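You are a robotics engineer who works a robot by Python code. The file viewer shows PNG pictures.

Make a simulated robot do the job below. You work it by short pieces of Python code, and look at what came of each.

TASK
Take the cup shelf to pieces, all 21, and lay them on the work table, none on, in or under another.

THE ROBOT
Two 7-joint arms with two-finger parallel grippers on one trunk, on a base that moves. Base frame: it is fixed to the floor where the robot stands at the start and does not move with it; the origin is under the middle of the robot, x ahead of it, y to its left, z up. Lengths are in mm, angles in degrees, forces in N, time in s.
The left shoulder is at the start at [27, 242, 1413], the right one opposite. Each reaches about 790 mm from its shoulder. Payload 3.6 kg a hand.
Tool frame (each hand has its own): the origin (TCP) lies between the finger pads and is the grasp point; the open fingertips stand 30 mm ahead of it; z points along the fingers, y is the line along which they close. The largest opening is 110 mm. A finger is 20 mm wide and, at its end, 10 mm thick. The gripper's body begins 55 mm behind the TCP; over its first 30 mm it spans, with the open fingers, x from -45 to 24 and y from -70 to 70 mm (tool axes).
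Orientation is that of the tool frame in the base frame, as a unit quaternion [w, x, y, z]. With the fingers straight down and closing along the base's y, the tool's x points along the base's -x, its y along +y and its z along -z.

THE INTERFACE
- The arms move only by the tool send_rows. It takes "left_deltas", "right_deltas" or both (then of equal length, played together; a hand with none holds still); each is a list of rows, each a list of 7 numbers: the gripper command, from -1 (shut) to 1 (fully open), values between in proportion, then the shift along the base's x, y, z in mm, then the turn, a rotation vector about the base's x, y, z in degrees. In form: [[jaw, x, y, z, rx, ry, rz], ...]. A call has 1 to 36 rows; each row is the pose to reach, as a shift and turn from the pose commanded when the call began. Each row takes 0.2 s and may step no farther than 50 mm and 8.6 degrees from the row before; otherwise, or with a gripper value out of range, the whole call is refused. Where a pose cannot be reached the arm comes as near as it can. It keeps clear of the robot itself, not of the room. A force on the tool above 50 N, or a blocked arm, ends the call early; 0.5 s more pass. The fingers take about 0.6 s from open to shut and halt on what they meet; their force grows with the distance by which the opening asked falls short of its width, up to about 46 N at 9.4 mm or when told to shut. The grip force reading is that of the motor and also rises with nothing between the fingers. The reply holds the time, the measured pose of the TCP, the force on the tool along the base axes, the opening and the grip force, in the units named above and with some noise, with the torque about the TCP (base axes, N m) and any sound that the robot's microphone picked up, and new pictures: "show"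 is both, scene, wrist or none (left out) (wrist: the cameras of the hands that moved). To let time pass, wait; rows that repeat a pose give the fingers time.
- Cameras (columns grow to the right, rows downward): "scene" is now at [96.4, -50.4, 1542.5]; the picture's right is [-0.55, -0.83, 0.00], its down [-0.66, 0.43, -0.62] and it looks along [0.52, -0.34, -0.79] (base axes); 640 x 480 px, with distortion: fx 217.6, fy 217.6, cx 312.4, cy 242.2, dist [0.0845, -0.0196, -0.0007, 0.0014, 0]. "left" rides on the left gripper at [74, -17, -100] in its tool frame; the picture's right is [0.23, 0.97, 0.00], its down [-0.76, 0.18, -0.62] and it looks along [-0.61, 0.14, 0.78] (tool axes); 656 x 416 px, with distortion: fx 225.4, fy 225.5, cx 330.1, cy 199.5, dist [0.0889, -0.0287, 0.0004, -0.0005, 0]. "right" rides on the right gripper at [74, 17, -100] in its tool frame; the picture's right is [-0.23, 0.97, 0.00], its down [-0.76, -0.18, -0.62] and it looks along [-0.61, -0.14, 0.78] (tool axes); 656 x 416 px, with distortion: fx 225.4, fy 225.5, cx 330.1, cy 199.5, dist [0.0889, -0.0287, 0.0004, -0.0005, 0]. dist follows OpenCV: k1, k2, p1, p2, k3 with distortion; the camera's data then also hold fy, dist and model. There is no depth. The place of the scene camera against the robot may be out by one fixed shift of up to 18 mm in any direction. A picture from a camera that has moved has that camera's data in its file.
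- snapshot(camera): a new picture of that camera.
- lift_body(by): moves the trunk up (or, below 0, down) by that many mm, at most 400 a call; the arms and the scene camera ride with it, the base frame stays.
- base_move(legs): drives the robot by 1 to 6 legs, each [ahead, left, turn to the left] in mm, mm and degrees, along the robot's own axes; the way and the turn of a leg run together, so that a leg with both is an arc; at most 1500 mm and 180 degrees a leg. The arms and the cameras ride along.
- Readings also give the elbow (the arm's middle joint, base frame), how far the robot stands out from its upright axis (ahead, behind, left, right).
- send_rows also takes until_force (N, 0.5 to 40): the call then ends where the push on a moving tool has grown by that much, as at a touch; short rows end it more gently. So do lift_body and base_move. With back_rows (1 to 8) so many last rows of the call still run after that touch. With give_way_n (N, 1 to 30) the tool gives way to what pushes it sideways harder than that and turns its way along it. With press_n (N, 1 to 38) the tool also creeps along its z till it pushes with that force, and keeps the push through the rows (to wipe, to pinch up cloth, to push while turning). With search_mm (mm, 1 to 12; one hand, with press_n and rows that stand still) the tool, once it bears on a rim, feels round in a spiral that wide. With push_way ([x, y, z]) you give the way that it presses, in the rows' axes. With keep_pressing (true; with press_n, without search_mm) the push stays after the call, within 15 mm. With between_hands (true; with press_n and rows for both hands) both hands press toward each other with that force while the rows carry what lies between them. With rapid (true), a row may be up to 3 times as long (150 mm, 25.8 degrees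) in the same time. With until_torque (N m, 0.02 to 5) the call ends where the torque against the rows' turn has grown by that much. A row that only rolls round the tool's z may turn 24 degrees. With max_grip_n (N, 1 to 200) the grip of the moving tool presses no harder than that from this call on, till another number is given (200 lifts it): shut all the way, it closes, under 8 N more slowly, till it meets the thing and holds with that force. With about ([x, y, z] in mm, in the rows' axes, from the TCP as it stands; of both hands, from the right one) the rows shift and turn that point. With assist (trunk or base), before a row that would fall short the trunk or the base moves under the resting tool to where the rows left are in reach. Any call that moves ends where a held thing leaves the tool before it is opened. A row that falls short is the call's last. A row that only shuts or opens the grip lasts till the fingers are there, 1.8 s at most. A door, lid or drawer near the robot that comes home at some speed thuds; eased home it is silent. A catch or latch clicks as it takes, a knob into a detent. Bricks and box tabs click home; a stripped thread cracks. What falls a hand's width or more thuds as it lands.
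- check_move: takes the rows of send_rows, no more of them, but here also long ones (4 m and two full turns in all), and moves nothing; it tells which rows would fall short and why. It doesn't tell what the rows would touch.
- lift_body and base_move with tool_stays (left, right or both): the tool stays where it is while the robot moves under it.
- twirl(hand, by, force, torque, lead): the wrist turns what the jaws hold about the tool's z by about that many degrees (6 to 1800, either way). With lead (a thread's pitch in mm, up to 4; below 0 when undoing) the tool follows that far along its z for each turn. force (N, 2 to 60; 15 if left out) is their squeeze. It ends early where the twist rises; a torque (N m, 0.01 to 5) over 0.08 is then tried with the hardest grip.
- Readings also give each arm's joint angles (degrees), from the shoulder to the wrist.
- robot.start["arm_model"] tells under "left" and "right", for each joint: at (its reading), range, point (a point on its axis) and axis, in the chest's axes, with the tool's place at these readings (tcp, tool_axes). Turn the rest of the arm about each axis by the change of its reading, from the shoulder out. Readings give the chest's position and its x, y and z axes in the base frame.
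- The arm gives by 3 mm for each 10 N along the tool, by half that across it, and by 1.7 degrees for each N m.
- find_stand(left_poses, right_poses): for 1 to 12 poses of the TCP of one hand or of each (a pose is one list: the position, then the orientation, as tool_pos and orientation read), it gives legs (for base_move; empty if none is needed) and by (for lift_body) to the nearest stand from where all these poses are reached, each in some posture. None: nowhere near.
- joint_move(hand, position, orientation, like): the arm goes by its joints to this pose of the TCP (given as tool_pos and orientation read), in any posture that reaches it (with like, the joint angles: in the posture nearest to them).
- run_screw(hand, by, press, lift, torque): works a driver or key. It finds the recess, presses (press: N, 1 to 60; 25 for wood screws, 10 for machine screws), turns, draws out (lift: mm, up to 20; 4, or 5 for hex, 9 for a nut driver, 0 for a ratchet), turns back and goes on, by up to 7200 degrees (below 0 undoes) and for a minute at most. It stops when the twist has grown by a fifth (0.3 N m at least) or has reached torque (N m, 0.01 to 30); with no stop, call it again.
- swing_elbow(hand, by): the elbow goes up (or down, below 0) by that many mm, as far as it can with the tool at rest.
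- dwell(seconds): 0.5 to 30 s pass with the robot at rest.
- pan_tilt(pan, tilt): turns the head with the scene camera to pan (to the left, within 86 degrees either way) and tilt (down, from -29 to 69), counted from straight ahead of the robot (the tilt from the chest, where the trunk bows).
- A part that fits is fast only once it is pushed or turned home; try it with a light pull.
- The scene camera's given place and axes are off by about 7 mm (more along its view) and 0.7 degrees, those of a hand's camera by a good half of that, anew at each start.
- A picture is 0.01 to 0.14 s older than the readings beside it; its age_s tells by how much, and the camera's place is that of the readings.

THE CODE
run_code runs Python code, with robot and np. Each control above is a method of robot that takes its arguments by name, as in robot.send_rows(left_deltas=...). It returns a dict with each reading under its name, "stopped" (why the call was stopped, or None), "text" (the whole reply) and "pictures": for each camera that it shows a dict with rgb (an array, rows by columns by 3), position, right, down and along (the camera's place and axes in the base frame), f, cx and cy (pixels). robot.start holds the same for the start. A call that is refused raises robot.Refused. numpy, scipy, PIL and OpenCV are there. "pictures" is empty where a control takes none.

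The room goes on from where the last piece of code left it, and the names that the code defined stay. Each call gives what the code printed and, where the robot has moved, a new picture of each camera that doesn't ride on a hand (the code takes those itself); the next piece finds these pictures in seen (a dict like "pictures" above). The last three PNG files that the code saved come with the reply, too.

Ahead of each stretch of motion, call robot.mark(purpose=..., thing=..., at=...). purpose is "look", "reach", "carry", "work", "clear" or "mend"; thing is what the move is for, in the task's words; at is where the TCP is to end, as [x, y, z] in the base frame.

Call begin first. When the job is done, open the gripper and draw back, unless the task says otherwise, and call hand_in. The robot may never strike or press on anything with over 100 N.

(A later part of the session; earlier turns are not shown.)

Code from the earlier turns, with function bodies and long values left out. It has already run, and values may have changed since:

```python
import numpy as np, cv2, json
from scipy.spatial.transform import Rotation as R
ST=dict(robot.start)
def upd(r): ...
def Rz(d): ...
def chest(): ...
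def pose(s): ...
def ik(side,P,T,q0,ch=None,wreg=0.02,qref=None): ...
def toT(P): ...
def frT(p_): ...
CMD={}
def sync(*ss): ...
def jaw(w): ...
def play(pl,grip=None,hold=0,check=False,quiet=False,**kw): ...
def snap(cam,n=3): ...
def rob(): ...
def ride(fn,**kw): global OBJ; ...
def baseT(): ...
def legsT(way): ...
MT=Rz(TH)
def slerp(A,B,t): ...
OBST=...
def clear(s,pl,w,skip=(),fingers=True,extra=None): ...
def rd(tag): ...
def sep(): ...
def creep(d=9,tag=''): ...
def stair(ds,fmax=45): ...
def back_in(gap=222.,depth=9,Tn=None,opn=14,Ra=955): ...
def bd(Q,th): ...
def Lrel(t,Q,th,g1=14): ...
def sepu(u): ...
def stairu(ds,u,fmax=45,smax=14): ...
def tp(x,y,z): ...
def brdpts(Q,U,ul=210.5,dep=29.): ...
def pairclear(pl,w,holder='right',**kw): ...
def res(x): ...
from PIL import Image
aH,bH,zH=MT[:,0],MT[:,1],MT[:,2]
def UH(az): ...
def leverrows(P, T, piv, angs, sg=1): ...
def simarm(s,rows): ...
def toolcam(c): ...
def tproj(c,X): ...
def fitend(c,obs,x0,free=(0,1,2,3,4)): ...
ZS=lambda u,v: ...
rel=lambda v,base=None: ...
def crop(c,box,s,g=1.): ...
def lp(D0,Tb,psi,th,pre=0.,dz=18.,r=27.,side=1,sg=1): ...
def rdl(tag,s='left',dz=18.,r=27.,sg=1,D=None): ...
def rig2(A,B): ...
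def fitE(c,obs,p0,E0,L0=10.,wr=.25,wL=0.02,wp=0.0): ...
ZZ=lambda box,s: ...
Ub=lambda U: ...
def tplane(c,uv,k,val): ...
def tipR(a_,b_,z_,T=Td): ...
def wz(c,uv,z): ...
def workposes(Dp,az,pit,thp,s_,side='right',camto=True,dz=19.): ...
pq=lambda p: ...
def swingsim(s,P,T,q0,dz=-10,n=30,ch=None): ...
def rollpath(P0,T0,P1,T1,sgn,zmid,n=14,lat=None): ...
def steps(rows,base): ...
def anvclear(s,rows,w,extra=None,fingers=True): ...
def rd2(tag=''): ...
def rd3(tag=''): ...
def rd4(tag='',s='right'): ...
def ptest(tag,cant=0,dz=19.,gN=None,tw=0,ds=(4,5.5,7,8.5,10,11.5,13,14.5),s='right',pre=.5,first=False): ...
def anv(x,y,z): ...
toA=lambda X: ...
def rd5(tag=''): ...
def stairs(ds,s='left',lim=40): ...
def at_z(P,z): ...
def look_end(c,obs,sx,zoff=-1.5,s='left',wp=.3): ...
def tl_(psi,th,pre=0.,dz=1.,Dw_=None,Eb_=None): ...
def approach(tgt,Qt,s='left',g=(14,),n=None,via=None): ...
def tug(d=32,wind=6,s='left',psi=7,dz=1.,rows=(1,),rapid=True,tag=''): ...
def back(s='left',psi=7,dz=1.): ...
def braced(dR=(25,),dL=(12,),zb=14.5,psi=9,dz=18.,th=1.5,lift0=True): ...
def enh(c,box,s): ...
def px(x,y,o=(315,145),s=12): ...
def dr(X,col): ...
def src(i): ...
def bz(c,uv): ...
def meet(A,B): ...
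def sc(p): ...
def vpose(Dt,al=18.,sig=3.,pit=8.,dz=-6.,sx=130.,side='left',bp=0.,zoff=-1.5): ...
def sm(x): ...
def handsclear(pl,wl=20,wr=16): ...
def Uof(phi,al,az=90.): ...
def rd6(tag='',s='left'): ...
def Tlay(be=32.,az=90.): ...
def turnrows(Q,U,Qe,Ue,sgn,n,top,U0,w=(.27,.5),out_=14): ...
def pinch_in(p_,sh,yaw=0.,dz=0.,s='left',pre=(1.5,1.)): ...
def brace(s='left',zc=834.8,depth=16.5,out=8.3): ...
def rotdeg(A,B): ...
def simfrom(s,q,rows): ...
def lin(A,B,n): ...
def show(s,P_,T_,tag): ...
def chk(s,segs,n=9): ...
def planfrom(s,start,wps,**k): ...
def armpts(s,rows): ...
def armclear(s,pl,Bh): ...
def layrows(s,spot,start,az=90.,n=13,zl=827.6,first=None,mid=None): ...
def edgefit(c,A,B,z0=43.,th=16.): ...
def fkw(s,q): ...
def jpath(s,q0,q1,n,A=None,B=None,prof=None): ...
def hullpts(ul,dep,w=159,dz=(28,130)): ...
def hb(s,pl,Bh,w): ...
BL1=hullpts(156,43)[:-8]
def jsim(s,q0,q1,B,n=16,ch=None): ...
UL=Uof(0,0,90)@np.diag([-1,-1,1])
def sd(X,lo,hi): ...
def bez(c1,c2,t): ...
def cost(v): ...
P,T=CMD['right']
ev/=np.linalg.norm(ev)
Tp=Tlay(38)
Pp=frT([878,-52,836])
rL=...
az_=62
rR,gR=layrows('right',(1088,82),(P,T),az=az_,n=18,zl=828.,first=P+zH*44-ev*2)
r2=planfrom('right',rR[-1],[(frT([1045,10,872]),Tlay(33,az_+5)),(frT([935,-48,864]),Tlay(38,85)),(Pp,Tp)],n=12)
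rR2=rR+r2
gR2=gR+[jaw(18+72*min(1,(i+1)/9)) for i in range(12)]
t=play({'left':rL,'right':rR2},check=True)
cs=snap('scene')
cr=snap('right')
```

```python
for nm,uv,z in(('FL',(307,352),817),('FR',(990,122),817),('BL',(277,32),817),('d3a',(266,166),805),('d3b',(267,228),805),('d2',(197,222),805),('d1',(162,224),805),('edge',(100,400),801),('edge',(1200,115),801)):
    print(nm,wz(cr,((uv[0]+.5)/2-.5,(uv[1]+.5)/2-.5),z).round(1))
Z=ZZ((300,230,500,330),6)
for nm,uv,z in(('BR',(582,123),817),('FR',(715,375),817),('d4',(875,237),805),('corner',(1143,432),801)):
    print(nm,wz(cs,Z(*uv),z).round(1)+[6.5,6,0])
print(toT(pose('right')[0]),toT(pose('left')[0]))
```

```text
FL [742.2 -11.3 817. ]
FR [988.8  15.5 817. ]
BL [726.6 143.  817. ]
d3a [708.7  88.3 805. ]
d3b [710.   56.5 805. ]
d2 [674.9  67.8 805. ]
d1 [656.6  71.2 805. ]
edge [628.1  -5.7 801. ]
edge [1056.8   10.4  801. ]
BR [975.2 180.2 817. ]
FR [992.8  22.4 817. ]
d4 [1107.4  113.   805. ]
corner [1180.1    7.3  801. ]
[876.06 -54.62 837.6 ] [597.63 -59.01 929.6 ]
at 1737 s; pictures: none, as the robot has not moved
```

```python
Tp2=Tlay(38,88)
A=CMD['right']
rows=planfrom('right',A,[(frT([866,-42,832.5]),Tp2),(frT([868,20,832]),Tp2),(frT([876,172,832]),Tp2)],n=18)
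back=planfrom('right',rows[-1],[(frT([877,150,838]),Tp2),(frT([900,40,900]),Tlay(34,88)),(frT([950,-70,930]),Tlay(25,85))],n=13)
print(steps(rows+back,A),play({'right':rows+back},check=True),clear('right',rows+back,90,skip=('SR',)))
print([x[2].round().astype(int).tolist() for x in simarm('right',rows+back)][::4])
robot.mark(purpose='carry',thing='side panel',at=rows[-1][0].tolist())
r=play({'right':rows},hold=1)
robot.mark(purpose='clear',thing='side panel',at=back[-1][0].tolist())
if not r['stopped']:
    r=play({'right':back},grip={'right':[jaw(90)]*3+[jaw(90-5*i) for i in range(1,11)]})
print(ST['stands out'],toT(ST['right_elbow']) if 'right_elbow' in ST else [k for k in ST if 'elbow' in k])
```

```text
(27, np.float64(2.0)) every row is in reach {'table': (5, 17), 'shelves': (27, 17)}
[[1124, -346, 980], [1101, -318, 973], [1084, -279, 982], [1060, -241, 995], [1035, -210, 1010], [1065, -236, 1003], [1125, -296, 1003], [1178, -366, 1028]]
t=1740.7 stopped=None
L p=[917.4, -937.6, 929.6] F=[0.4, -0.5, -0.2] M=[-0.15, 0.05, -0.01] w=16.1 g=46.1 q=[23, 30, -74, 117, -39, -90, 24]
R p=[1247.4, -792.4, 834.4] F=[-0.4, -0.6, 1.1] M=[0.01, 0.07, 0.08] w=90.1 g=0.1 q=[50, 24, -61, 72, 18, -56, -102]
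right joints allow a turn about the tool's z of: [170.0, -130.0]
stops so far: 5, the hardest at 78 N
t=1743.7 stopped=None
L p=[917.5, -937.5, 929.6] F=[0.5, -0.1, 1.4] M=[-0.14, 0.09, -0.01] w=16.1 g=45.7 q=[23, 30, -74, 117, -39, -90, 24]
R p=[1252.5, -1043.9, 932.5] F=[-0.3, 0.4, 0.7] M=[0.0, -0.02, 0.01] w=39.6 g=0.1 q=[15, 58, -53, 138, 0, -86, -73]
right joints allow a turn about the tool's z of: [210.0, -150.0]
stops so far: 5, the hardest at 78 N
[457.0, 325.0, 439.0, 566.0] [1187.03 -382.62 1040.5 ]
at 1744 s; pictures: scene
```

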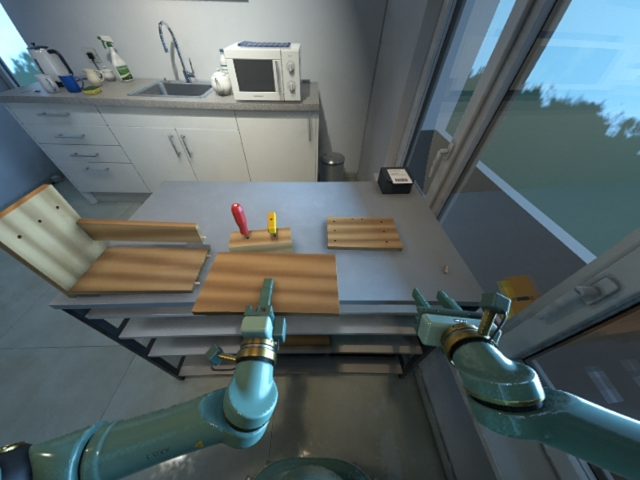

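```python
qR=np.array(ST['right_joint angles'])
for o in swingsim('right',*CMD['right'],qR,dz=-15,n=12): print(o)
c_,A_=chest();o0,h0=rob()
def chest_at(a,b,h,dz=0):
    b0=baseT();Mz=Rz(h-b0[2]);o=frT([b0[0],b0[1],0]);o[2]=0;on=frT([a,b,0]);on[2]=0
    return on+Mz@(c_-o)+zH*dz,Mz@A_
qL=np.array(ST['left_joint angles'])
for st in((790,-485,90),(790,-490,78),(760,-490,72),(740,-480,66),(700,-470,60),(830,-485,90)):
    ch=chest_at(*st);out=[]
    for Pq in([875,-30,809],[875,-70,809],[875,-30,870]):
        q,e=ik('left',frT(Pq),UL,np.array([25,-5,-74,70,-50,-85,40.]),ch);out.append((q.round().astype(int).tolist(),round(e,1)))
    print(st,out)
print(robot.find_stand(left_poses=[list(frT(p))+list(np.roll(R.from_matrix(UL).as_quat(),1)) for p in([875,-25,809],[875,-75,809],[875,-30,860])])['text'][:400])
```

```text
(array([  9.,  55., -45., 137.,  -1., -82., -79.]), array([1179., -397., 1023.]), np.float64(0.0))
(array([  3.,  52., -38., 137.,  -2., -79., -85.]), array([1168., -414., 1008.]), np.float64(0.0))
(array([ -1.,  47., -32., 137.,  -3., -77., -92.]), array([1154., -431.,  993.]), np.float64(0.0))
(array([ -5.,  43., -27., 137.,  -3., -74., -99.]), array([1136., -448.,  978.]), np.float64(0.0))
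(array([  -8.,   37.,  -22.,  137.,   -2.,  -71., -107.]), array([1113., -465.,  963.]), np.float64(0.0))
(array([ -11.,   30.,  -17.,  137.,   -2.,  -67., -116.]), array([1084., -482.,  948.]), np.float64(0.0))
(array([ -13.,   22.,  -11.,  137.,    1.,  -64., -128.]), array([1044., -499.,  933.]), np.float64(0.0))
(array([ -16.,    5.,   -2.,  137.,    7.,  -59., -152.]), array([ 958., -515.,  918.]), np.float64(0.0))
(array([ -15.,    0.,   -0.,  137.,   10.,  -58., -159.]), array([ 934., -515.,  917.]), np.float64(0.6))
(array([ -15.,    0.,   -0.,  137.,   10.,  -58., -159.]), array([ 934., -515.,  917.]), np.float64(0.6))
(array([ -15.,    0.,   -0.,  137.,   10.,  -58., -159.]), array([ 934., -515.,  917.]), np.float64(0.6))
(array([ -15.,    0.,   -0.,  137.,   10.,  -58., -159.]), array([ 934., -515.,  917.]), np.float64(0.6))
(790, -485, 90) [([26, -10, -77, 54, -54, -85, 46], np.float64(0.0)), ([22, -8, -78, 61, -55, -89, 45], np.float64(0.0)), ([26, -6, -75, 73, -49, -87, 32], np.float64(0.0))]
(790, -490, 78) [([23, -1, -69, 66, -52, -91, 45], np.float64(0.0)), ([18, -1, -70, 70, -53, -95, 44], np.float64(0.0)), ([22, 3, -68, 82, -48, -93, 32], np.float64(0.0))]
(760, -490, 72) [([22, -2, -65, 64, -51, -95, 46], np.float64(0.0)), ([17, -3, -66, 68, -53, -99, 46], np.float64(0.0)), ([21, 1, -64, 81, -48, -96, 33], np.float64(0.0))]
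(740, -480, 66) [([20, -2, -62, 66, -51, -99, 47], np.float64(0.0)), ([15, -3, -63, 69, -53, -103, 47], np.float64(0.0)), ([19, 2, -60, 82, -48, -100, 34], np.float64(0.0))]
(700, -470, 60) [([20, -5, -58, 62, -51, -103, 49], np.float64(0.0)), ([16, -7, -59, 64, -53, -107, 50], np.float64(0.0)), ([18, -2, -57, 79, -49, -104, 36], np.float64(0.0))]
(830, -485, 90) [([25, -2, -77, 65, -54, -85, 43], np.float64(0.0)), ([21, 0, -78, 70, -55, -89, 43], np.float64(0.0)), ([26, 2, -75, 81, -48, -86, 30], np.float64(0.0))]
legs: [[0.0, -75.0, 0.0]]
by: -100.0
at 1744 s; pictures: scene
```

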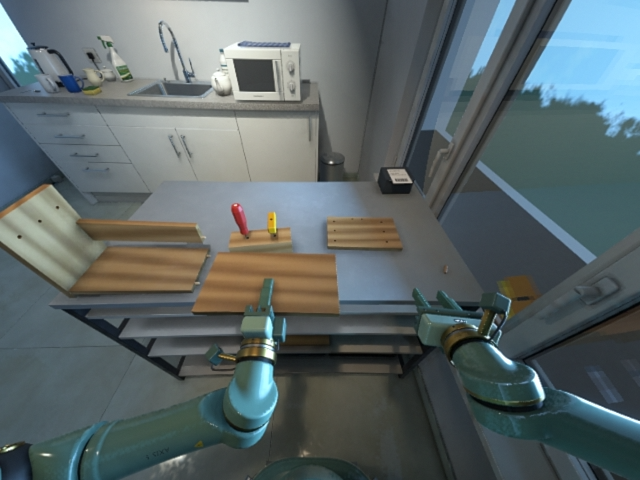

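```python
robot.mark(purpose='carry',thing='shelf board',at=frT([875,-34,809]).tolist())
r=upd(robot.swing_elbow(hand='right',by=-100));sync('right');print(r['stopped'],ST['stands out'],toT(ST['right_elbow']),ST['right_joint angles'])
if ST['stands out'][3]<455:
    r=ride(robot.base_move,legs=legsT([[790,-490,78]]));print(baseT(),toT(pose('left')[0]),toT(pose('right')[0]),toT(ST['right_elbow']))
    cs=snap('scene');cl=snap('left')
    Image.fromarray(crop(cs,(0,0,640,480),2)).save('s.png');Image.fromarray(crop(cl,(0,0,656,416),2)).save('l.png')
```

```text
None [457.0, 325.0, 439.0, 451.0] [1072.99 -488.29  943.1 ] [-12.1, 28.2, -15.2, 137.9, -0.8, -67.3, -118.7]
t=1746.7 stopped=None
L p=[1101.8, -982.1, 929.9] F=[0.4, 0.6, -0.6] M=[-0.16, 0.13, 0.03] w=16.1 g=46.0 q=[23, 30, -74, 117, -39, -90, 24]
R p=[1408.0, -1155.1, 932.2] F=[1.0, 1.2, 0.3] M=[0.01, 0.03, 0.02] w=39.6 g=0.0 q=[-12, 28, -15, 138, -1, -67, -118]
stops so far: 5, the hardest at 78 N
[989.8, -1403.9, 62.3] [1009.3, -1364.5, 1218.7] [457.0, 327.0, 438.0, 452.0]
[np.float64(791.1622883135998), np.float64(-489.3727450015872), np.float64(77.90991173399408)] [787.13 -52.98 929.9 ] [1128.28 -138.45  932.2 ] [1166.43 -574.06  947.4 ]
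at 1747 s; pictures: scene, s.png, l.png
```

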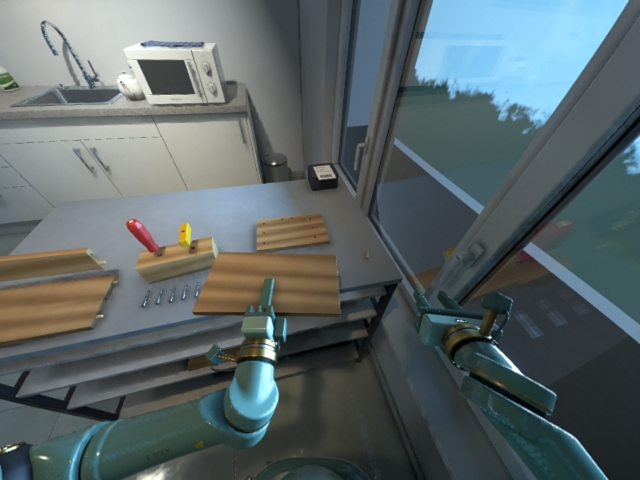

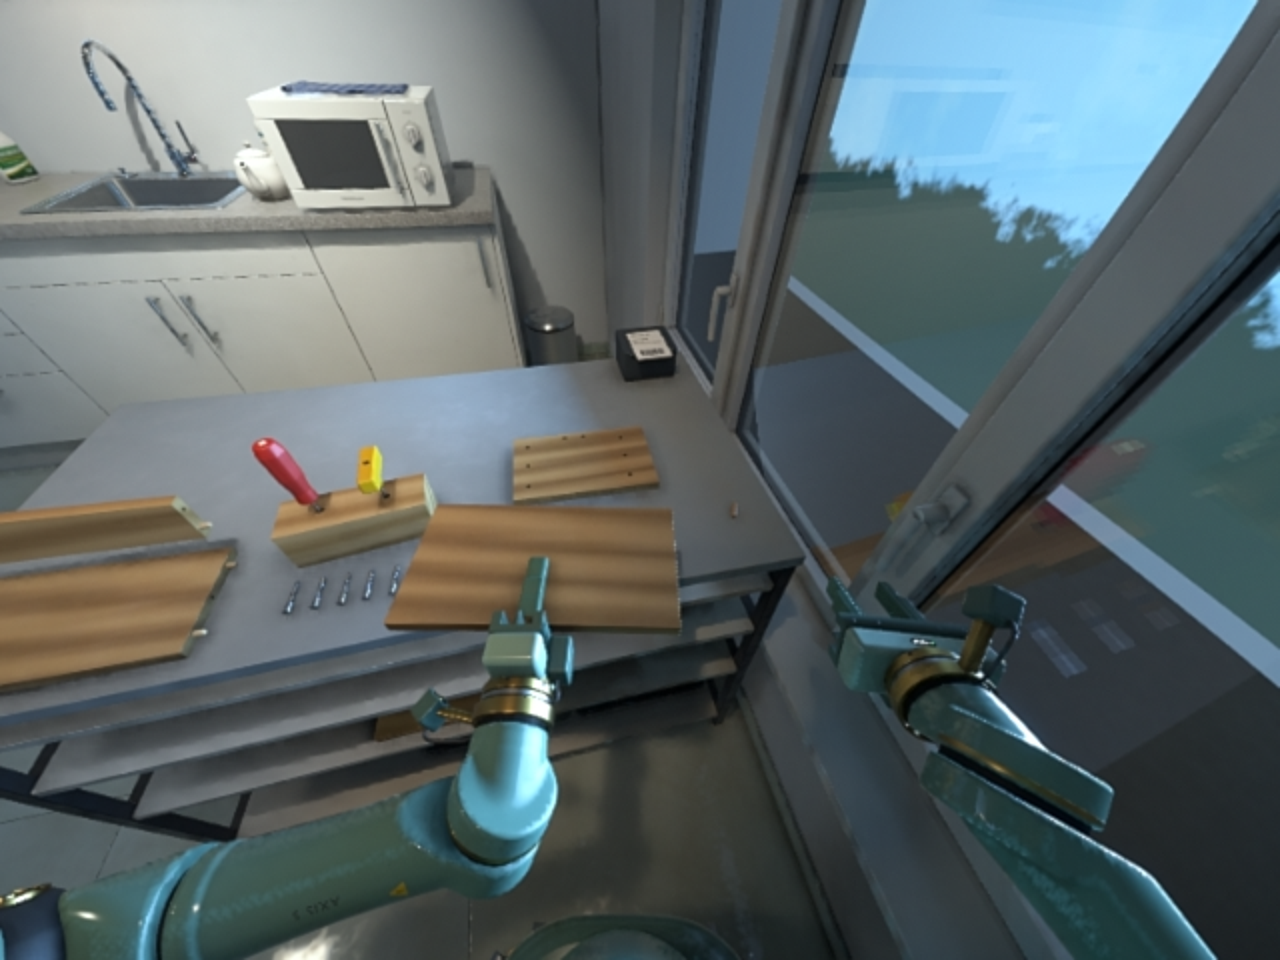

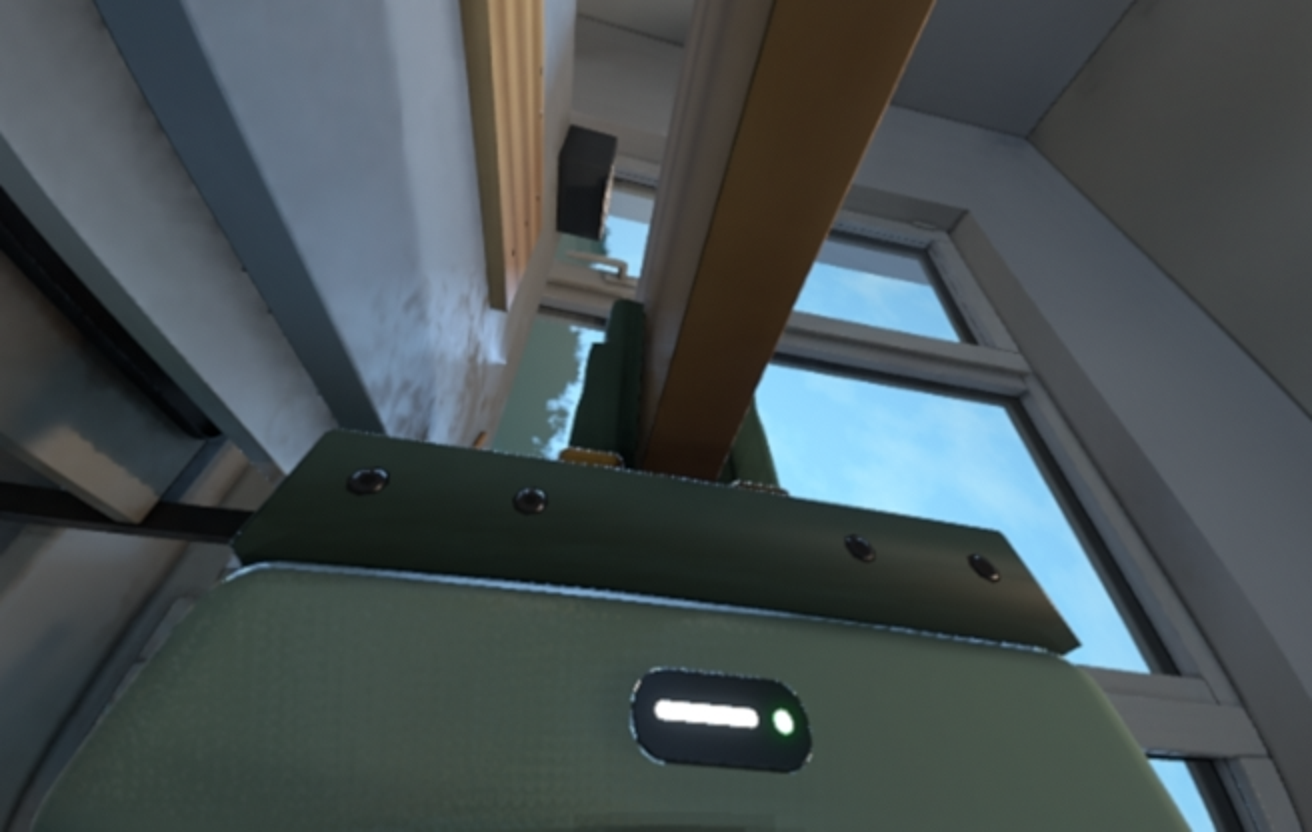

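```python
Z=ZZ((0,0,640,480),2);Q,U=pose('left')
for uv in((438,505),(671,509),(680,628),(386,625)):
    X=frT(wz(cs,Z(*uv),938));print(((X-Q)@U).round(1))
print('finger tip',((frT(wz(cs,Z(541,559),948))-Q)@U).round(1))
for nm,uv,z in(('SRFL',(513,497),817),('SRFR',(660,483),817),('corner',(804,558),801),('edge',(0,712),801),('edge',(380,632),801),('d4',(734,510),805)):
    print(nm,wz(cs,Z(*uv),z).round(1))
Pset=frT([878,-34,811])
rows=planfrom('left',CMD['left'],[(frT([865,-40,880]),slerp(CMD['left'][1],UL,.9)),(frT([878,-34,835]),UL),(Pset,UL)],n=12)
print(play({'left':rows},check=True),chk('left',[(Pset,UL),(frT([878,-85,809]),UL),(frT([878,-18,817]),UL)]))
OBST['SR']=([745,198,801],[1005,362,817])
print(clear('left',rows,16,extra=None),clear('left',rows,16,extra=BL1))
```

```text
[146.8   8.3 111. ]
[-148.7    8.2  107.3]
[-146.9    8.   -51.9]
[147.5   8.1 -49. ]
finger tip [ 3.3 18.1 22.7]
SRFL [741.4 199.4 817. ]
SRFR [991.7 181.7 817. ]
corner [1168.2   -1.1  801. ]
edge [180.6  -1.6 801. ]
edge [565.    5.7 801. ]
d4 [1099.8  107.1  805. ]
every row is in reach every row is in reach
{'table': (6, 10), 'shelves': (21, 11)} {'table': (2, 11), 'shelves': (21, 11), 'dowel1': (24, 11)}
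at 1747 s; pictures: scene
```

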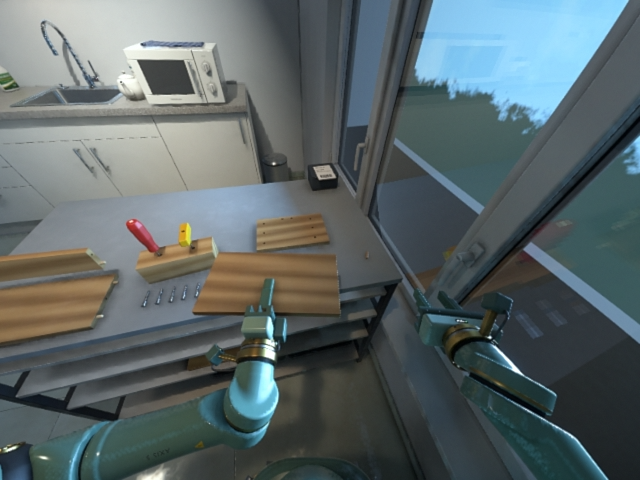

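```python
F0=np.array(ST['left_force']);M0=np.array(ST['left_torque'])
Pset=frT([880,-33,809.6])
rows=planfrom('left',CMD['left'],[(frT([865,-40,880]),slerp(CMD['left'][1],UL,.9)),(frT([880,-33,835]),UL),(Pset,UL)],n=13)
robot.mark(purpose='carry',thing='shelf board',at=Pset.tolist())
r=play({'left':rows},hold=1)
print(toT(pose('left')[0]),(np.array(ST['left_force'])-F0)@MT,(np.array(ST['left_torque'])-M0)@MT,(MT.T@pose('left')[1]).round(3))
cl=snap('left');Image.fromarray(crop(cl,(130,0,480,260),3,.7)).save('l.png')
```

```text
t=1750.5 stopped=None
L p=[1194.5, -987.2, 807.6] F=[0.7, -0.9, 0.1] M=[-0.17, 0.05, 0.0] w=16.1 g=45.9 q=[24, 0, -72, 67, -48, -93, 45]
R p=[1407.1, -1155.4, 930.6] F=[-0.6, 0.4, 0.6] M=[0.0, -0.05, 0.02] w=39.6 g=0.1 q=[-12, 28, -15, 138, -1, -67, -118]
left joints allow a turn about the tool's z of: [280.0, -130.0]
stops so far: 5, the hardest at 78 N
[877.86 -33.27 807.6 ] [ 0.69 -1.37  0.7 ] [ 0.01 -0.08 -0.03] [[-1.   -0.    0.01]
 [ 0.01  0.01  1.  ]
 [-0.    1.   -0.01]]
at 1751 s; pictures: scene, l.png
```

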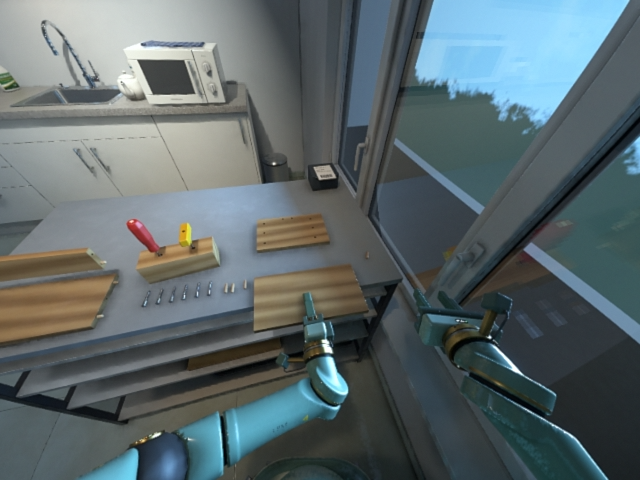

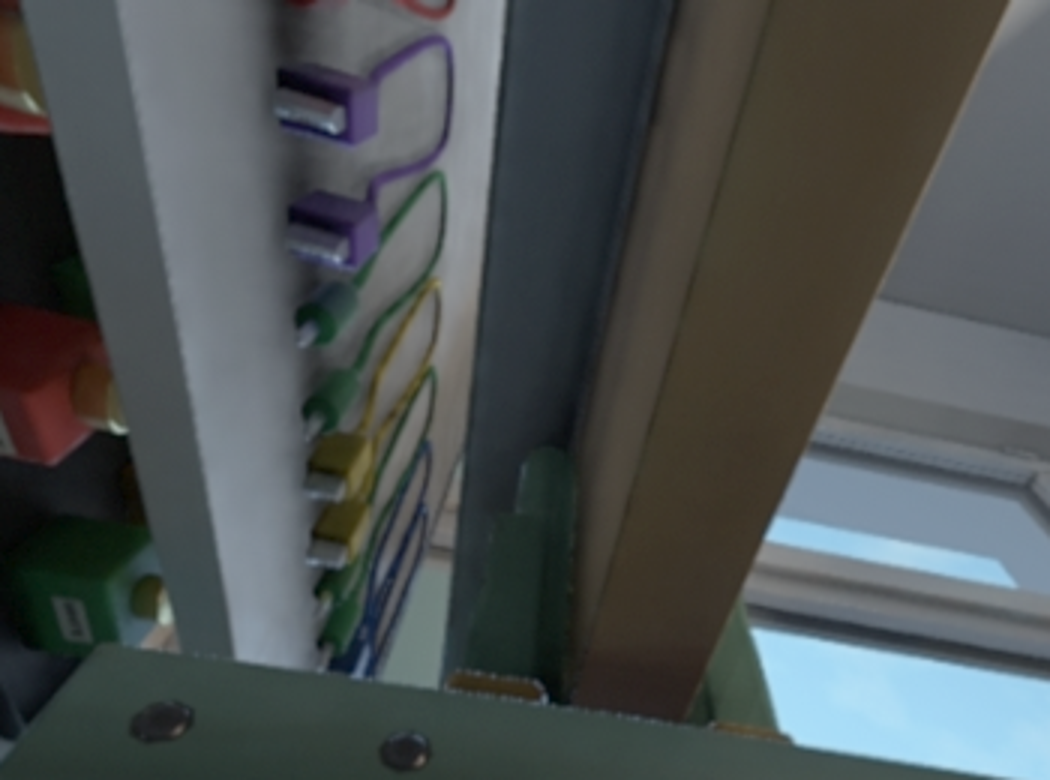

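```python
Z=ZZ((130,0,480,260),3)
for z0 in(33,36,40):
    print(z0,[tplane(cl,Z(*uv),2,z0).round(1).tolist() for uv in((672,10),(612,270),(507,10),(482,300))])
print([tplane(cl,Z(*uv),2,-43).round(1).tolist() for uv in((770,10),(1003,10),(645,480),(790,480))])
r=upd(robot.dwell(seconds=.5));print(r['text'][:600])
```

```text
33 [[82.3, -5.5, 33.0], [47.1, -6.3, 33.0], [77.0, -29.1, 33.0], [36.7, -28.8, 33.0]]
36 [[82.4, -5.3, 36.0], [46.4, -6.1, 36.0], [77.0, -29.5, 36.0], [35.8, -29.1, 36.0]]
40 [[82.5, -5.0, 40.0], [45.5, -5.8, 40.0], [76.9, -29.9, 40.0], [34.6, -29.5, 40.0]]
[[81.5, -4.9, -43.0], [84.5, 9.6, -43.0], [47.3, -3.9, -43.0], [50.4, 9.9, -43.0]]
clock: 1751.0
left_tool_pos: [1194.4, -987.3, 807.5]
left_orientation: [0.098, 0.098, 0.703, 0.698]
left_force: [-0.2, 0.3, -0.3]
left_mean force: [0.36, 0.24, 0.0]
left_torque: [-0.1, 0.06, 0.03]
left_gripper_width: 16.1
left_grasp_force: 46.3
left_joint angles: [23.9, -0.3, -72.0, 66.6, -48.5, -93.4, 45.3]
left_elbow: [872.4, -1159.7, 919.8]
right_tool_pos: [1407.1, -1155.4, 930.6]
right_orientation: [-0.259, 0.74, 0.406, 0.469]
right_force: [0.3, 0.4, -0.1]
right_mean force: [-0.25, 0.05, 0.09]
right_torque: [-0.02, -0.04, 0.0]
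right_gripper_width: 39.6
right_grasp_force: 0.0
right_joint an
at 1751 s; pictures: scene
```

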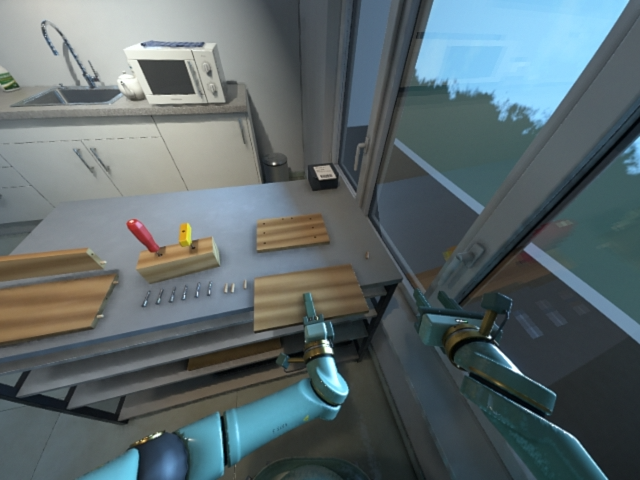

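```python
P0=CMD['left'][0]-zH*2.2
rows=[(P0+zH*1,UL),(P0,UL),(P0,UL)]
r=play({'left':rows},quiet=True);print(toT(pose('left')[0]),np.array(ST['left_force'])@MT,np.array(ST['left_torque'])@MT)
rows=[(P0,UL)]*3+[(P0-bH*x,UL) for x in(5,16,29,38,40)]
r=play({'left':rows},grip={'left':[jaw(20.5)]*8},quiet=True);print(r['stopped'],toT(pose('left')[0]),np.array(ST['left_force'])@MT,np.array(ST['left_torque'])@MT,ST['left_gripper_width'])
cl=snap('left');Image.fromarray(crop(cl,(130,0,480,260),3,.7)).save('l.png')
```

```text
[878.84 -31.97 807.7 ] [-0.68 -0.91  0.6 ] [ 0.02 -0.05 -0.04]
None [878.51 -71.06 805.8 ] [ 0.17  0.15 -0.1 ] [-0.01  0.03 -0.03] 21.0
at 1755 s; pictures: scene, l.png
```

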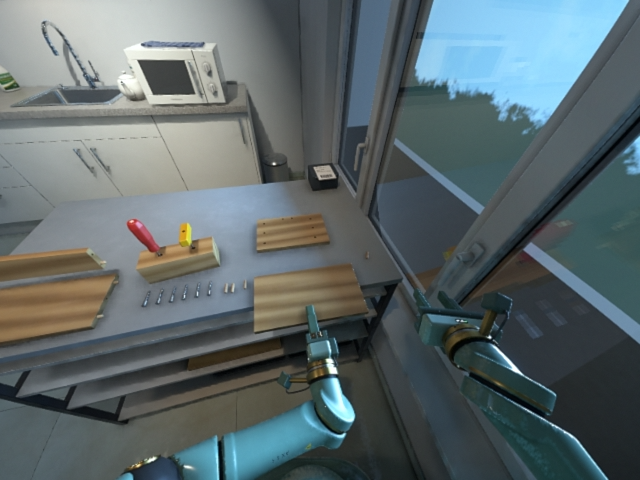

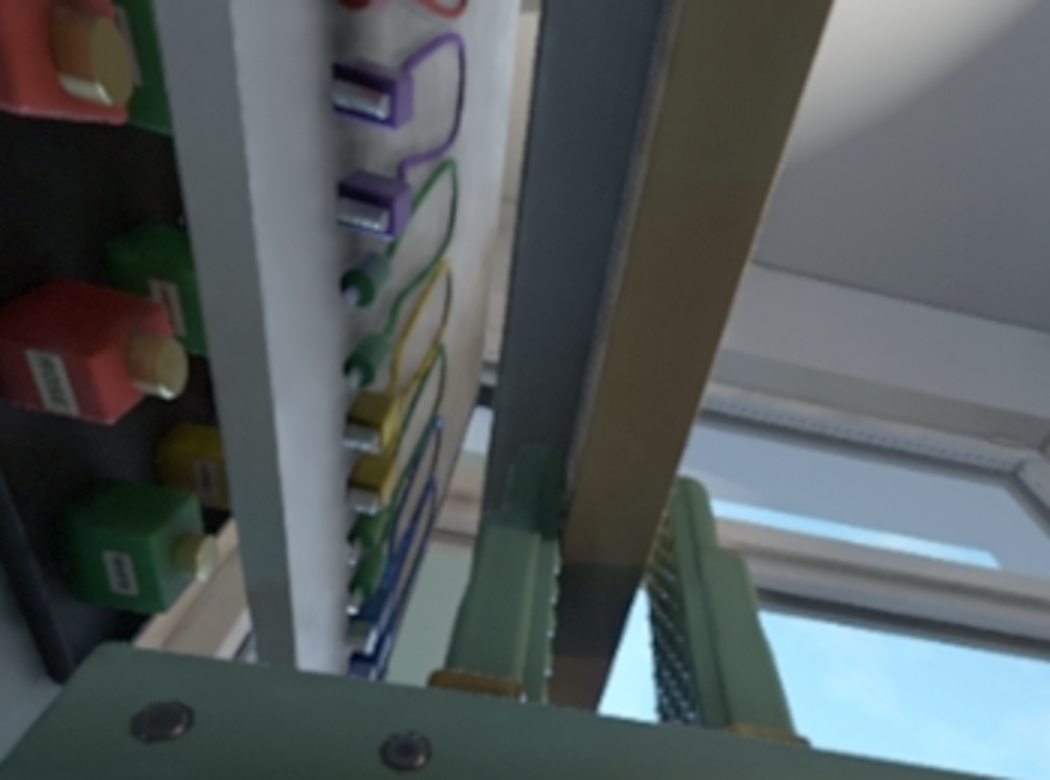

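```python
P1=CMD['left'][0]+zH*1.8
rows=[(P1,UL)]*3+[(P1+bH*x,UL) for x in(4,14,27,36,39)]+[(P1+bH*39,UL)]*2
g=[jaw(14),-1,-1]+[-1]*5+[jaw(24),jaw(26)]
rows+=[(P1+bH*x,UL) for x in(34,20,5,-3)];g+=[jaw(26)]*4
robot.mark(purpose='carry',thing='shelf board',at=(P1+bH*39).tolist())
r=play({'left':rows},grip={'left':g},quiet=True);print(r['stopped'],toT(pose('left')[0]),np.array(ST['left_force'])@MT,ST['left_gripper_width'])
cl=snap('left');Image.fromarray(crop(cl,(130,0,480,260),3,.7)).save('l.png')
cs=snap('scene');Image.fromarray(crop(cs,(200,200,420,360),5)).save('s.png')
```

```text
None [877.06 -74.46 807.6 ] [-0.84 -0.34 -0.4 ] 25.7
at 1758 s; pictures: scene, l.png, s.png
```

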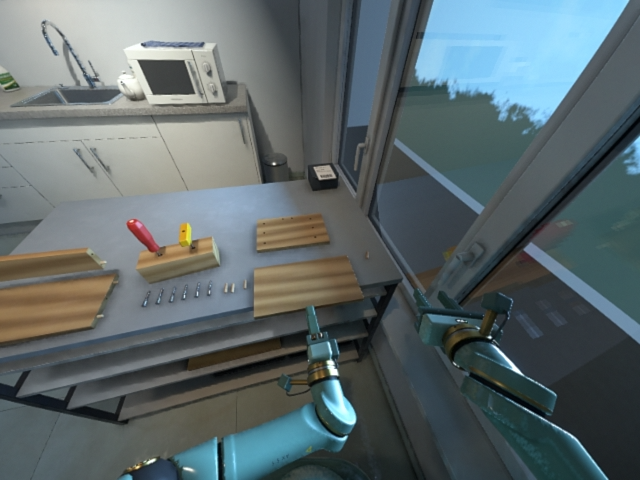

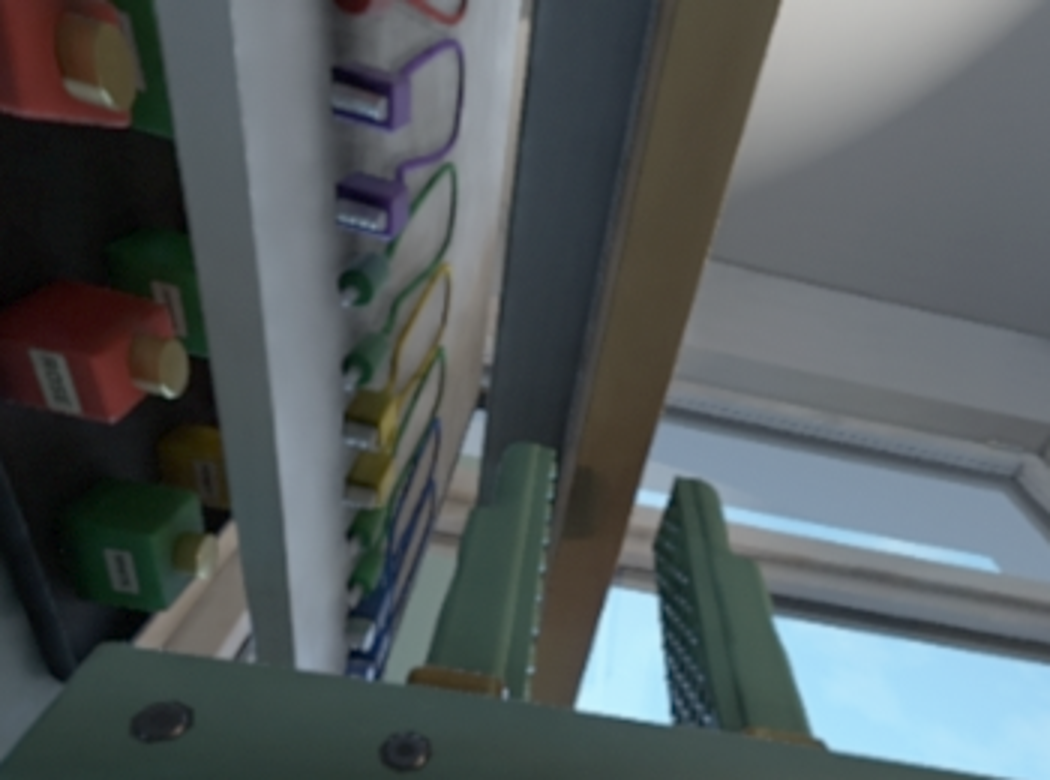

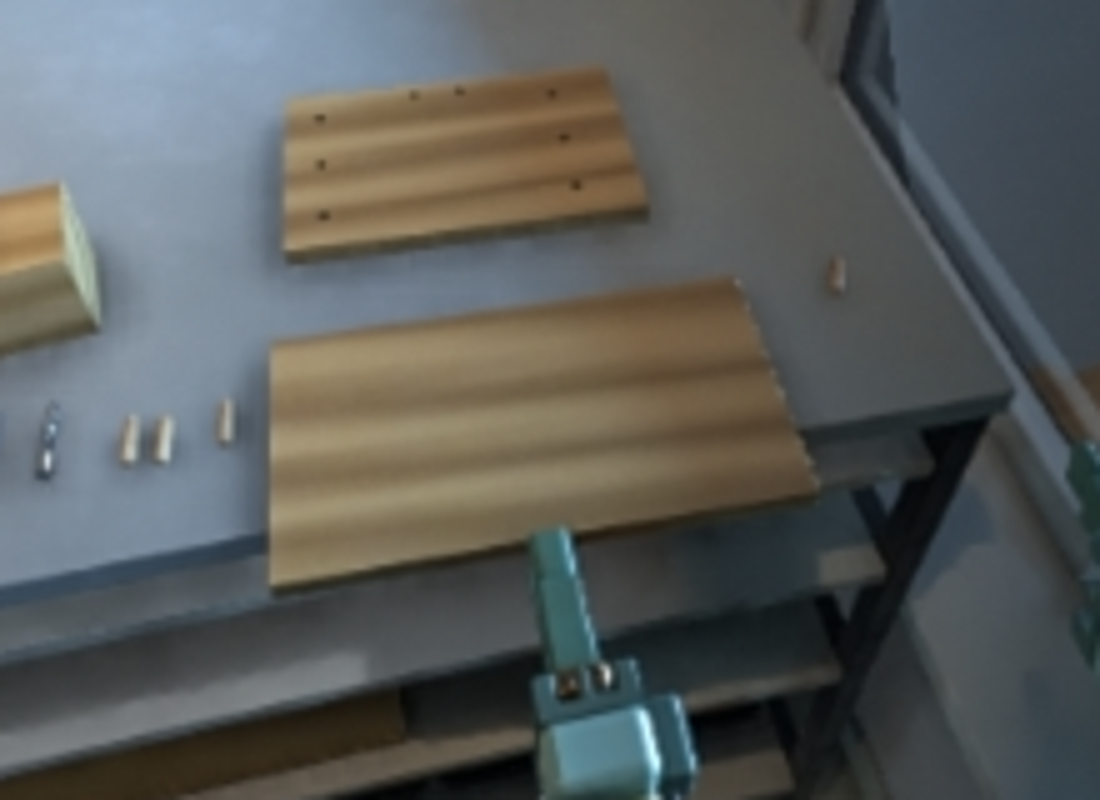

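```python
Z=ZZ((130,0,480,260),3)
for z0 in(25,32,40):
    print(z0,[tplane(cl,Z(*uv),2,z0).round(1).tolist() for uv in((668,10),(778,10),(563,480),(640,480))])
Z=ZZ((200,200,420,360),5)
for nm,uv,z in(('FL',(271,586),817),('FR',(820,490),817),('BL',(271,345),817),('BR',(736,276),817),('SRFL',(284,252),817),('SRFR',(650,210),817),('tip',(550,527),831),('corner',(1012,392),801),('edge',(100,562),801)):
    print(nm,wz(cs,Z(*uv),z).round(1))
```

```text
25 [[80.8, -6.0, 25.0], [84.0, 9.0, 25.0], [5.1, -6.9, 25.0], [8.8, 9.2, 25.0]]
32 [[80.9, -5.5, 32.0], [84.4, 10.3, 32.0], [1.2, -6.5, 32.0], [5.0, 10.5, 32.0]]
40 [[81.1, -4.9, 40.0], [84.8, 11.8, 40.0], [-3.3, -6.0, 40.0], [0.8, 12.0, 40.0]]
FL [728.2 -42.3 817. ]
FR [1025.1  -47.5  817. ]
BL [730.5 114.5 817. ]
BR [1029.   110.7  817. ]
SRFL [740.3 191.3 817. ]
SRFR [989.6 180.6 817. ]
tip [873.3 -47.4 831. ]
corner [1169.3    1.7  801. ]
edge [637.4  -0.7 801. ]
at 1758 s; pictures: none, as the robot has not moved
```

```python
P2=CMD['left'][0].copy();Pz=frT([882,-76,817]);Pe=frT([882,-21,817])
rows=[(P2-bH*2+zH*1,UL),(P2-bH*3+zH*3,UL),(Pz,UL)]+[(Pz+(Pe-Pz)*t,UL) for t in(.1,.3,.55,.78,.94,1,1)]
g=[jaw(12),jaw(2),jaw(0)]+[jaw(0)]*7
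robot.mark(purpose='carry',thing='shelf board',at=Pe.tolist())
r=play({'left':rows},grip={'left':g},quiet=True);print(r['stopped'],toT(pose('left')[0]),np.array(ST['left_force'])@MT,ST['left_gripper_width'])
cs=snap('scene');Image.fromarray(crop(cs,(200,200,420,360),5)).save('s.png')
import re
```

```text
None [880.65 -20.06 817.2 ] [-1.46 -0.71 -0.1 ] 0.0
at 1760 s; pictures: scene, s.png
```

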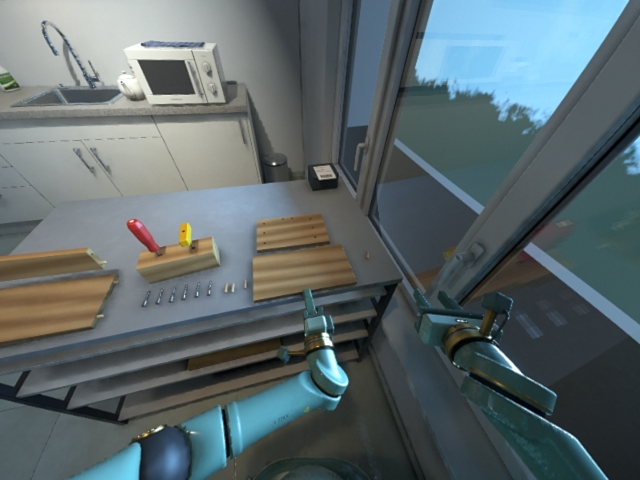

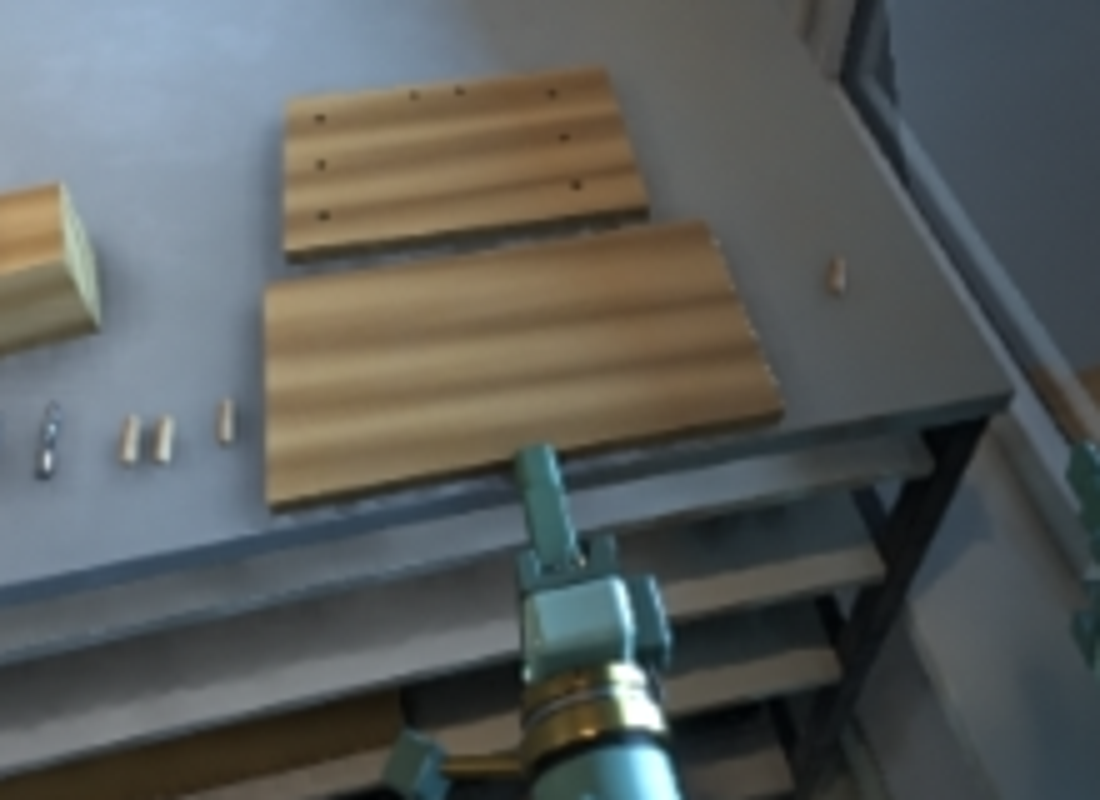

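```python
out=[]
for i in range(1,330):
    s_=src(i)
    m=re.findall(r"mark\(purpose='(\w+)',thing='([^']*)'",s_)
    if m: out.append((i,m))
print('; '.join('%d:%s'%(i,','.join(a[0]+'/'+b[:14] for a,b in m)) for i,m in out))
```

```text
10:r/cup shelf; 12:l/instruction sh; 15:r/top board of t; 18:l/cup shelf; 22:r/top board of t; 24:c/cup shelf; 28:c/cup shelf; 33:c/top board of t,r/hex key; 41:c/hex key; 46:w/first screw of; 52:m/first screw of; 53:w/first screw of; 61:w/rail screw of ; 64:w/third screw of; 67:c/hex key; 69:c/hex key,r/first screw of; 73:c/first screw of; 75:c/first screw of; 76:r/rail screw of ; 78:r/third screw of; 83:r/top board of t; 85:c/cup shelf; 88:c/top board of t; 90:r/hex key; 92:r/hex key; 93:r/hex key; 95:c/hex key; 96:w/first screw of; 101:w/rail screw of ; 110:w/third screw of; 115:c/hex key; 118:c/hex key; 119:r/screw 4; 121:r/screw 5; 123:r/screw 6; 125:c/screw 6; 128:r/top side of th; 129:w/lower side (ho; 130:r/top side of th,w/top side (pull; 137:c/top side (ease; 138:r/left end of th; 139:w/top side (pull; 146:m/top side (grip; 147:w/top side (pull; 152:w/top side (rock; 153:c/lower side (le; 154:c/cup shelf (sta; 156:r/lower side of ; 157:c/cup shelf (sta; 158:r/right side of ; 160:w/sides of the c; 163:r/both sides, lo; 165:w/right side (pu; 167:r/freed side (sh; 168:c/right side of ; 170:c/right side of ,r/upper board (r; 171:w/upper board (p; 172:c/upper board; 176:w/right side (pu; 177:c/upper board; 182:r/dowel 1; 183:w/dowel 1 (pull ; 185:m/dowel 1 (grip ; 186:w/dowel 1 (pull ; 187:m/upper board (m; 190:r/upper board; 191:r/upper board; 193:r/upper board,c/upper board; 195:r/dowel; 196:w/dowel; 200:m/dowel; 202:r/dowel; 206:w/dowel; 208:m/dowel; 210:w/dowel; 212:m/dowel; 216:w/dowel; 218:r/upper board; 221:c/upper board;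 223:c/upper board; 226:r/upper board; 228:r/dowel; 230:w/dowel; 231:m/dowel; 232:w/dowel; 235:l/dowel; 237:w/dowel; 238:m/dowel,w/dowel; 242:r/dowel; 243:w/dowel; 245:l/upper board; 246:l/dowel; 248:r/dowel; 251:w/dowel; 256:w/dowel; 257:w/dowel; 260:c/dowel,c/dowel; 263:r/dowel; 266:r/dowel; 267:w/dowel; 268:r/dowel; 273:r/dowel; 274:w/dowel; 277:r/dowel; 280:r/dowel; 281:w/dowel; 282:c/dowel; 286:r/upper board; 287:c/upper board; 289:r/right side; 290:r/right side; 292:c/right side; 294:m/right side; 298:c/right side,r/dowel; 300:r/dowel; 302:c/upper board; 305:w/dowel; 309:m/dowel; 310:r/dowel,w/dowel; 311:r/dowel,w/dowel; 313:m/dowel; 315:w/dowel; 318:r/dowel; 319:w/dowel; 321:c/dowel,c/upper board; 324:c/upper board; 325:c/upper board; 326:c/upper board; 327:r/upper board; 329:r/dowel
at 1760 s; pictures: none, as the robot has not moved
```

```python
out=[];last=0
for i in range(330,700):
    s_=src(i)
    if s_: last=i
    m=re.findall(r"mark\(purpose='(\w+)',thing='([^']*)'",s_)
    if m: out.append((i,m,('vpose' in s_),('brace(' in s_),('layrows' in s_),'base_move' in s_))
print(last,'; '.join('%d:%s%s'%(i,','.join(a[0]+'/'+b[:8] for a,b in m),' V'*v+' B'*b_+' L'*l+' D'*d) for i,m,v,b_,l,d in out))
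```

```text
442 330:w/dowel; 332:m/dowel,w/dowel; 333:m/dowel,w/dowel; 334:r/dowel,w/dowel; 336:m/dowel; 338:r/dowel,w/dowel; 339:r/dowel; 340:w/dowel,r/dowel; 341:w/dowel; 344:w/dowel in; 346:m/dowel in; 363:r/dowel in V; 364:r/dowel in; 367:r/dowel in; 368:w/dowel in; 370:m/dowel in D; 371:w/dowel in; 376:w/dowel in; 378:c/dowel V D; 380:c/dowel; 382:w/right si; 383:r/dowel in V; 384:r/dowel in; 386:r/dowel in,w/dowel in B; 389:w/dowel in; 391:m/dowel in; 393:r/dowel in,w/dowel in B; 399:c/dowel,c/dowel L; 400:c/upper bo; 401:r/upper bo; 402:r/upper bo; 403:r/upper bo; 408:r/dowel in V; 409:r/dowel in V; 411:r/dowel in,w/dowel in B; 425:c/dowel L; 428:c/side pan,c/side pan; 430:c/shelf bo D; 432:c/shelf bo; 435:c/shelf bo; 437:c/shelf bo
at 1760 s; pictures: none, as the robot has not moved
```

```python
b0=baseT();tgt=[130,-425,90]
def relT(Pt,Tt,frm,to):
    """pose that, held while the base goes frm->to, ends at table pose (Pt,Tt)"""
    Mz=Rz(frm[2]-to[2]);o1=frT([to[0],to[1],0]);o0=frT([frm[0],frm[1],0]);return o0+Mz@(frT(Pt)-o1),Mz@Tt
Pw,Tw=relT([50,-62,895],Tlay(0),b0,tgt);print(toT(Pw))
P,T=CMD['left']
rows=planfrom('left',(P,T),[(P-bH*40+zH*8,T),(P-bH*85+zH*50-aH*30,slerp(T,Tw,.4)),(Pw,Tw)],n=17)
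t=play({'left':rows},check=True);print(t,steps(rows,(P,T)),clear('left',rows[2:],36))
if 'short' not in t:
    robot.mark(purpose='clear',thing='shelf board',at=Pw.tolist())
    r=play({'left':rows},grip={'left':[jaw(0)]*3+[jaw(4*i) for i in range(1,10)]},quiet=True);print(r['stopped'],ST['left_joint angles'])
    robot.mark(purpose='reach',thing='side panel',at=frT([50,-62,895]).tolist())
    r=ride(robot.base_move,legs=legsT([tgt]));print(baseT(),toT(pose('left')[0]),toT(pose('right')[0]))
    cs=snap('scene',5);cl=snap('left',4);cr=snap('right',4)
    Image.fromarray(crop(cs,(160,120,480,360),4)).save('s.png');Image.fromarray(crop(cl,(0,0,656,416),2,.8)).save('l.png');Image.fromarray(crop(cr,(0,0,656,416),2,.8)).save('r.png')
```

```text
[ 788.33 -117.58  895.  ]
every row is in reach (20, np.float64(7.2)) {'table': (36, 0)}
None [28.9, 28.6, -93.3, 114.1, -32.8, -111.4, -48.4]
t=1768.3 stopped=None
L p=[395.4, -797.9, 895.0] F=[0.1, -0.3, -0.3] M=[-0.02, -0.01, 0.0] w=35.9 g=0.0 q=[29, 29, -93, 114, -33, -111, -48]
R p=[734.4, -840.0, 931.0] F=[0.1, 0.8, -0.8] M=[-0.01, 0.01, 0.02] w=39.6 g=0.1 q=[-12, 28, -15, 138, -1, -67, -118]
stops so far: 5, the hardest at 78 N
[378.0, -1173.5, 74.6] [390.9, -1128.5, 1219.4] [447.0, 327.0, 424.0, 452.0]
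[np.float64(140.1445905342105), np.float64(-429.71239654447777), np.float64(90.11573439458728)] [ 57.18 -62.98 895.  ] [395.19 -13.54 931.  ]
at 1768 s; pictures: scene, s.png, l.png, r.png
```

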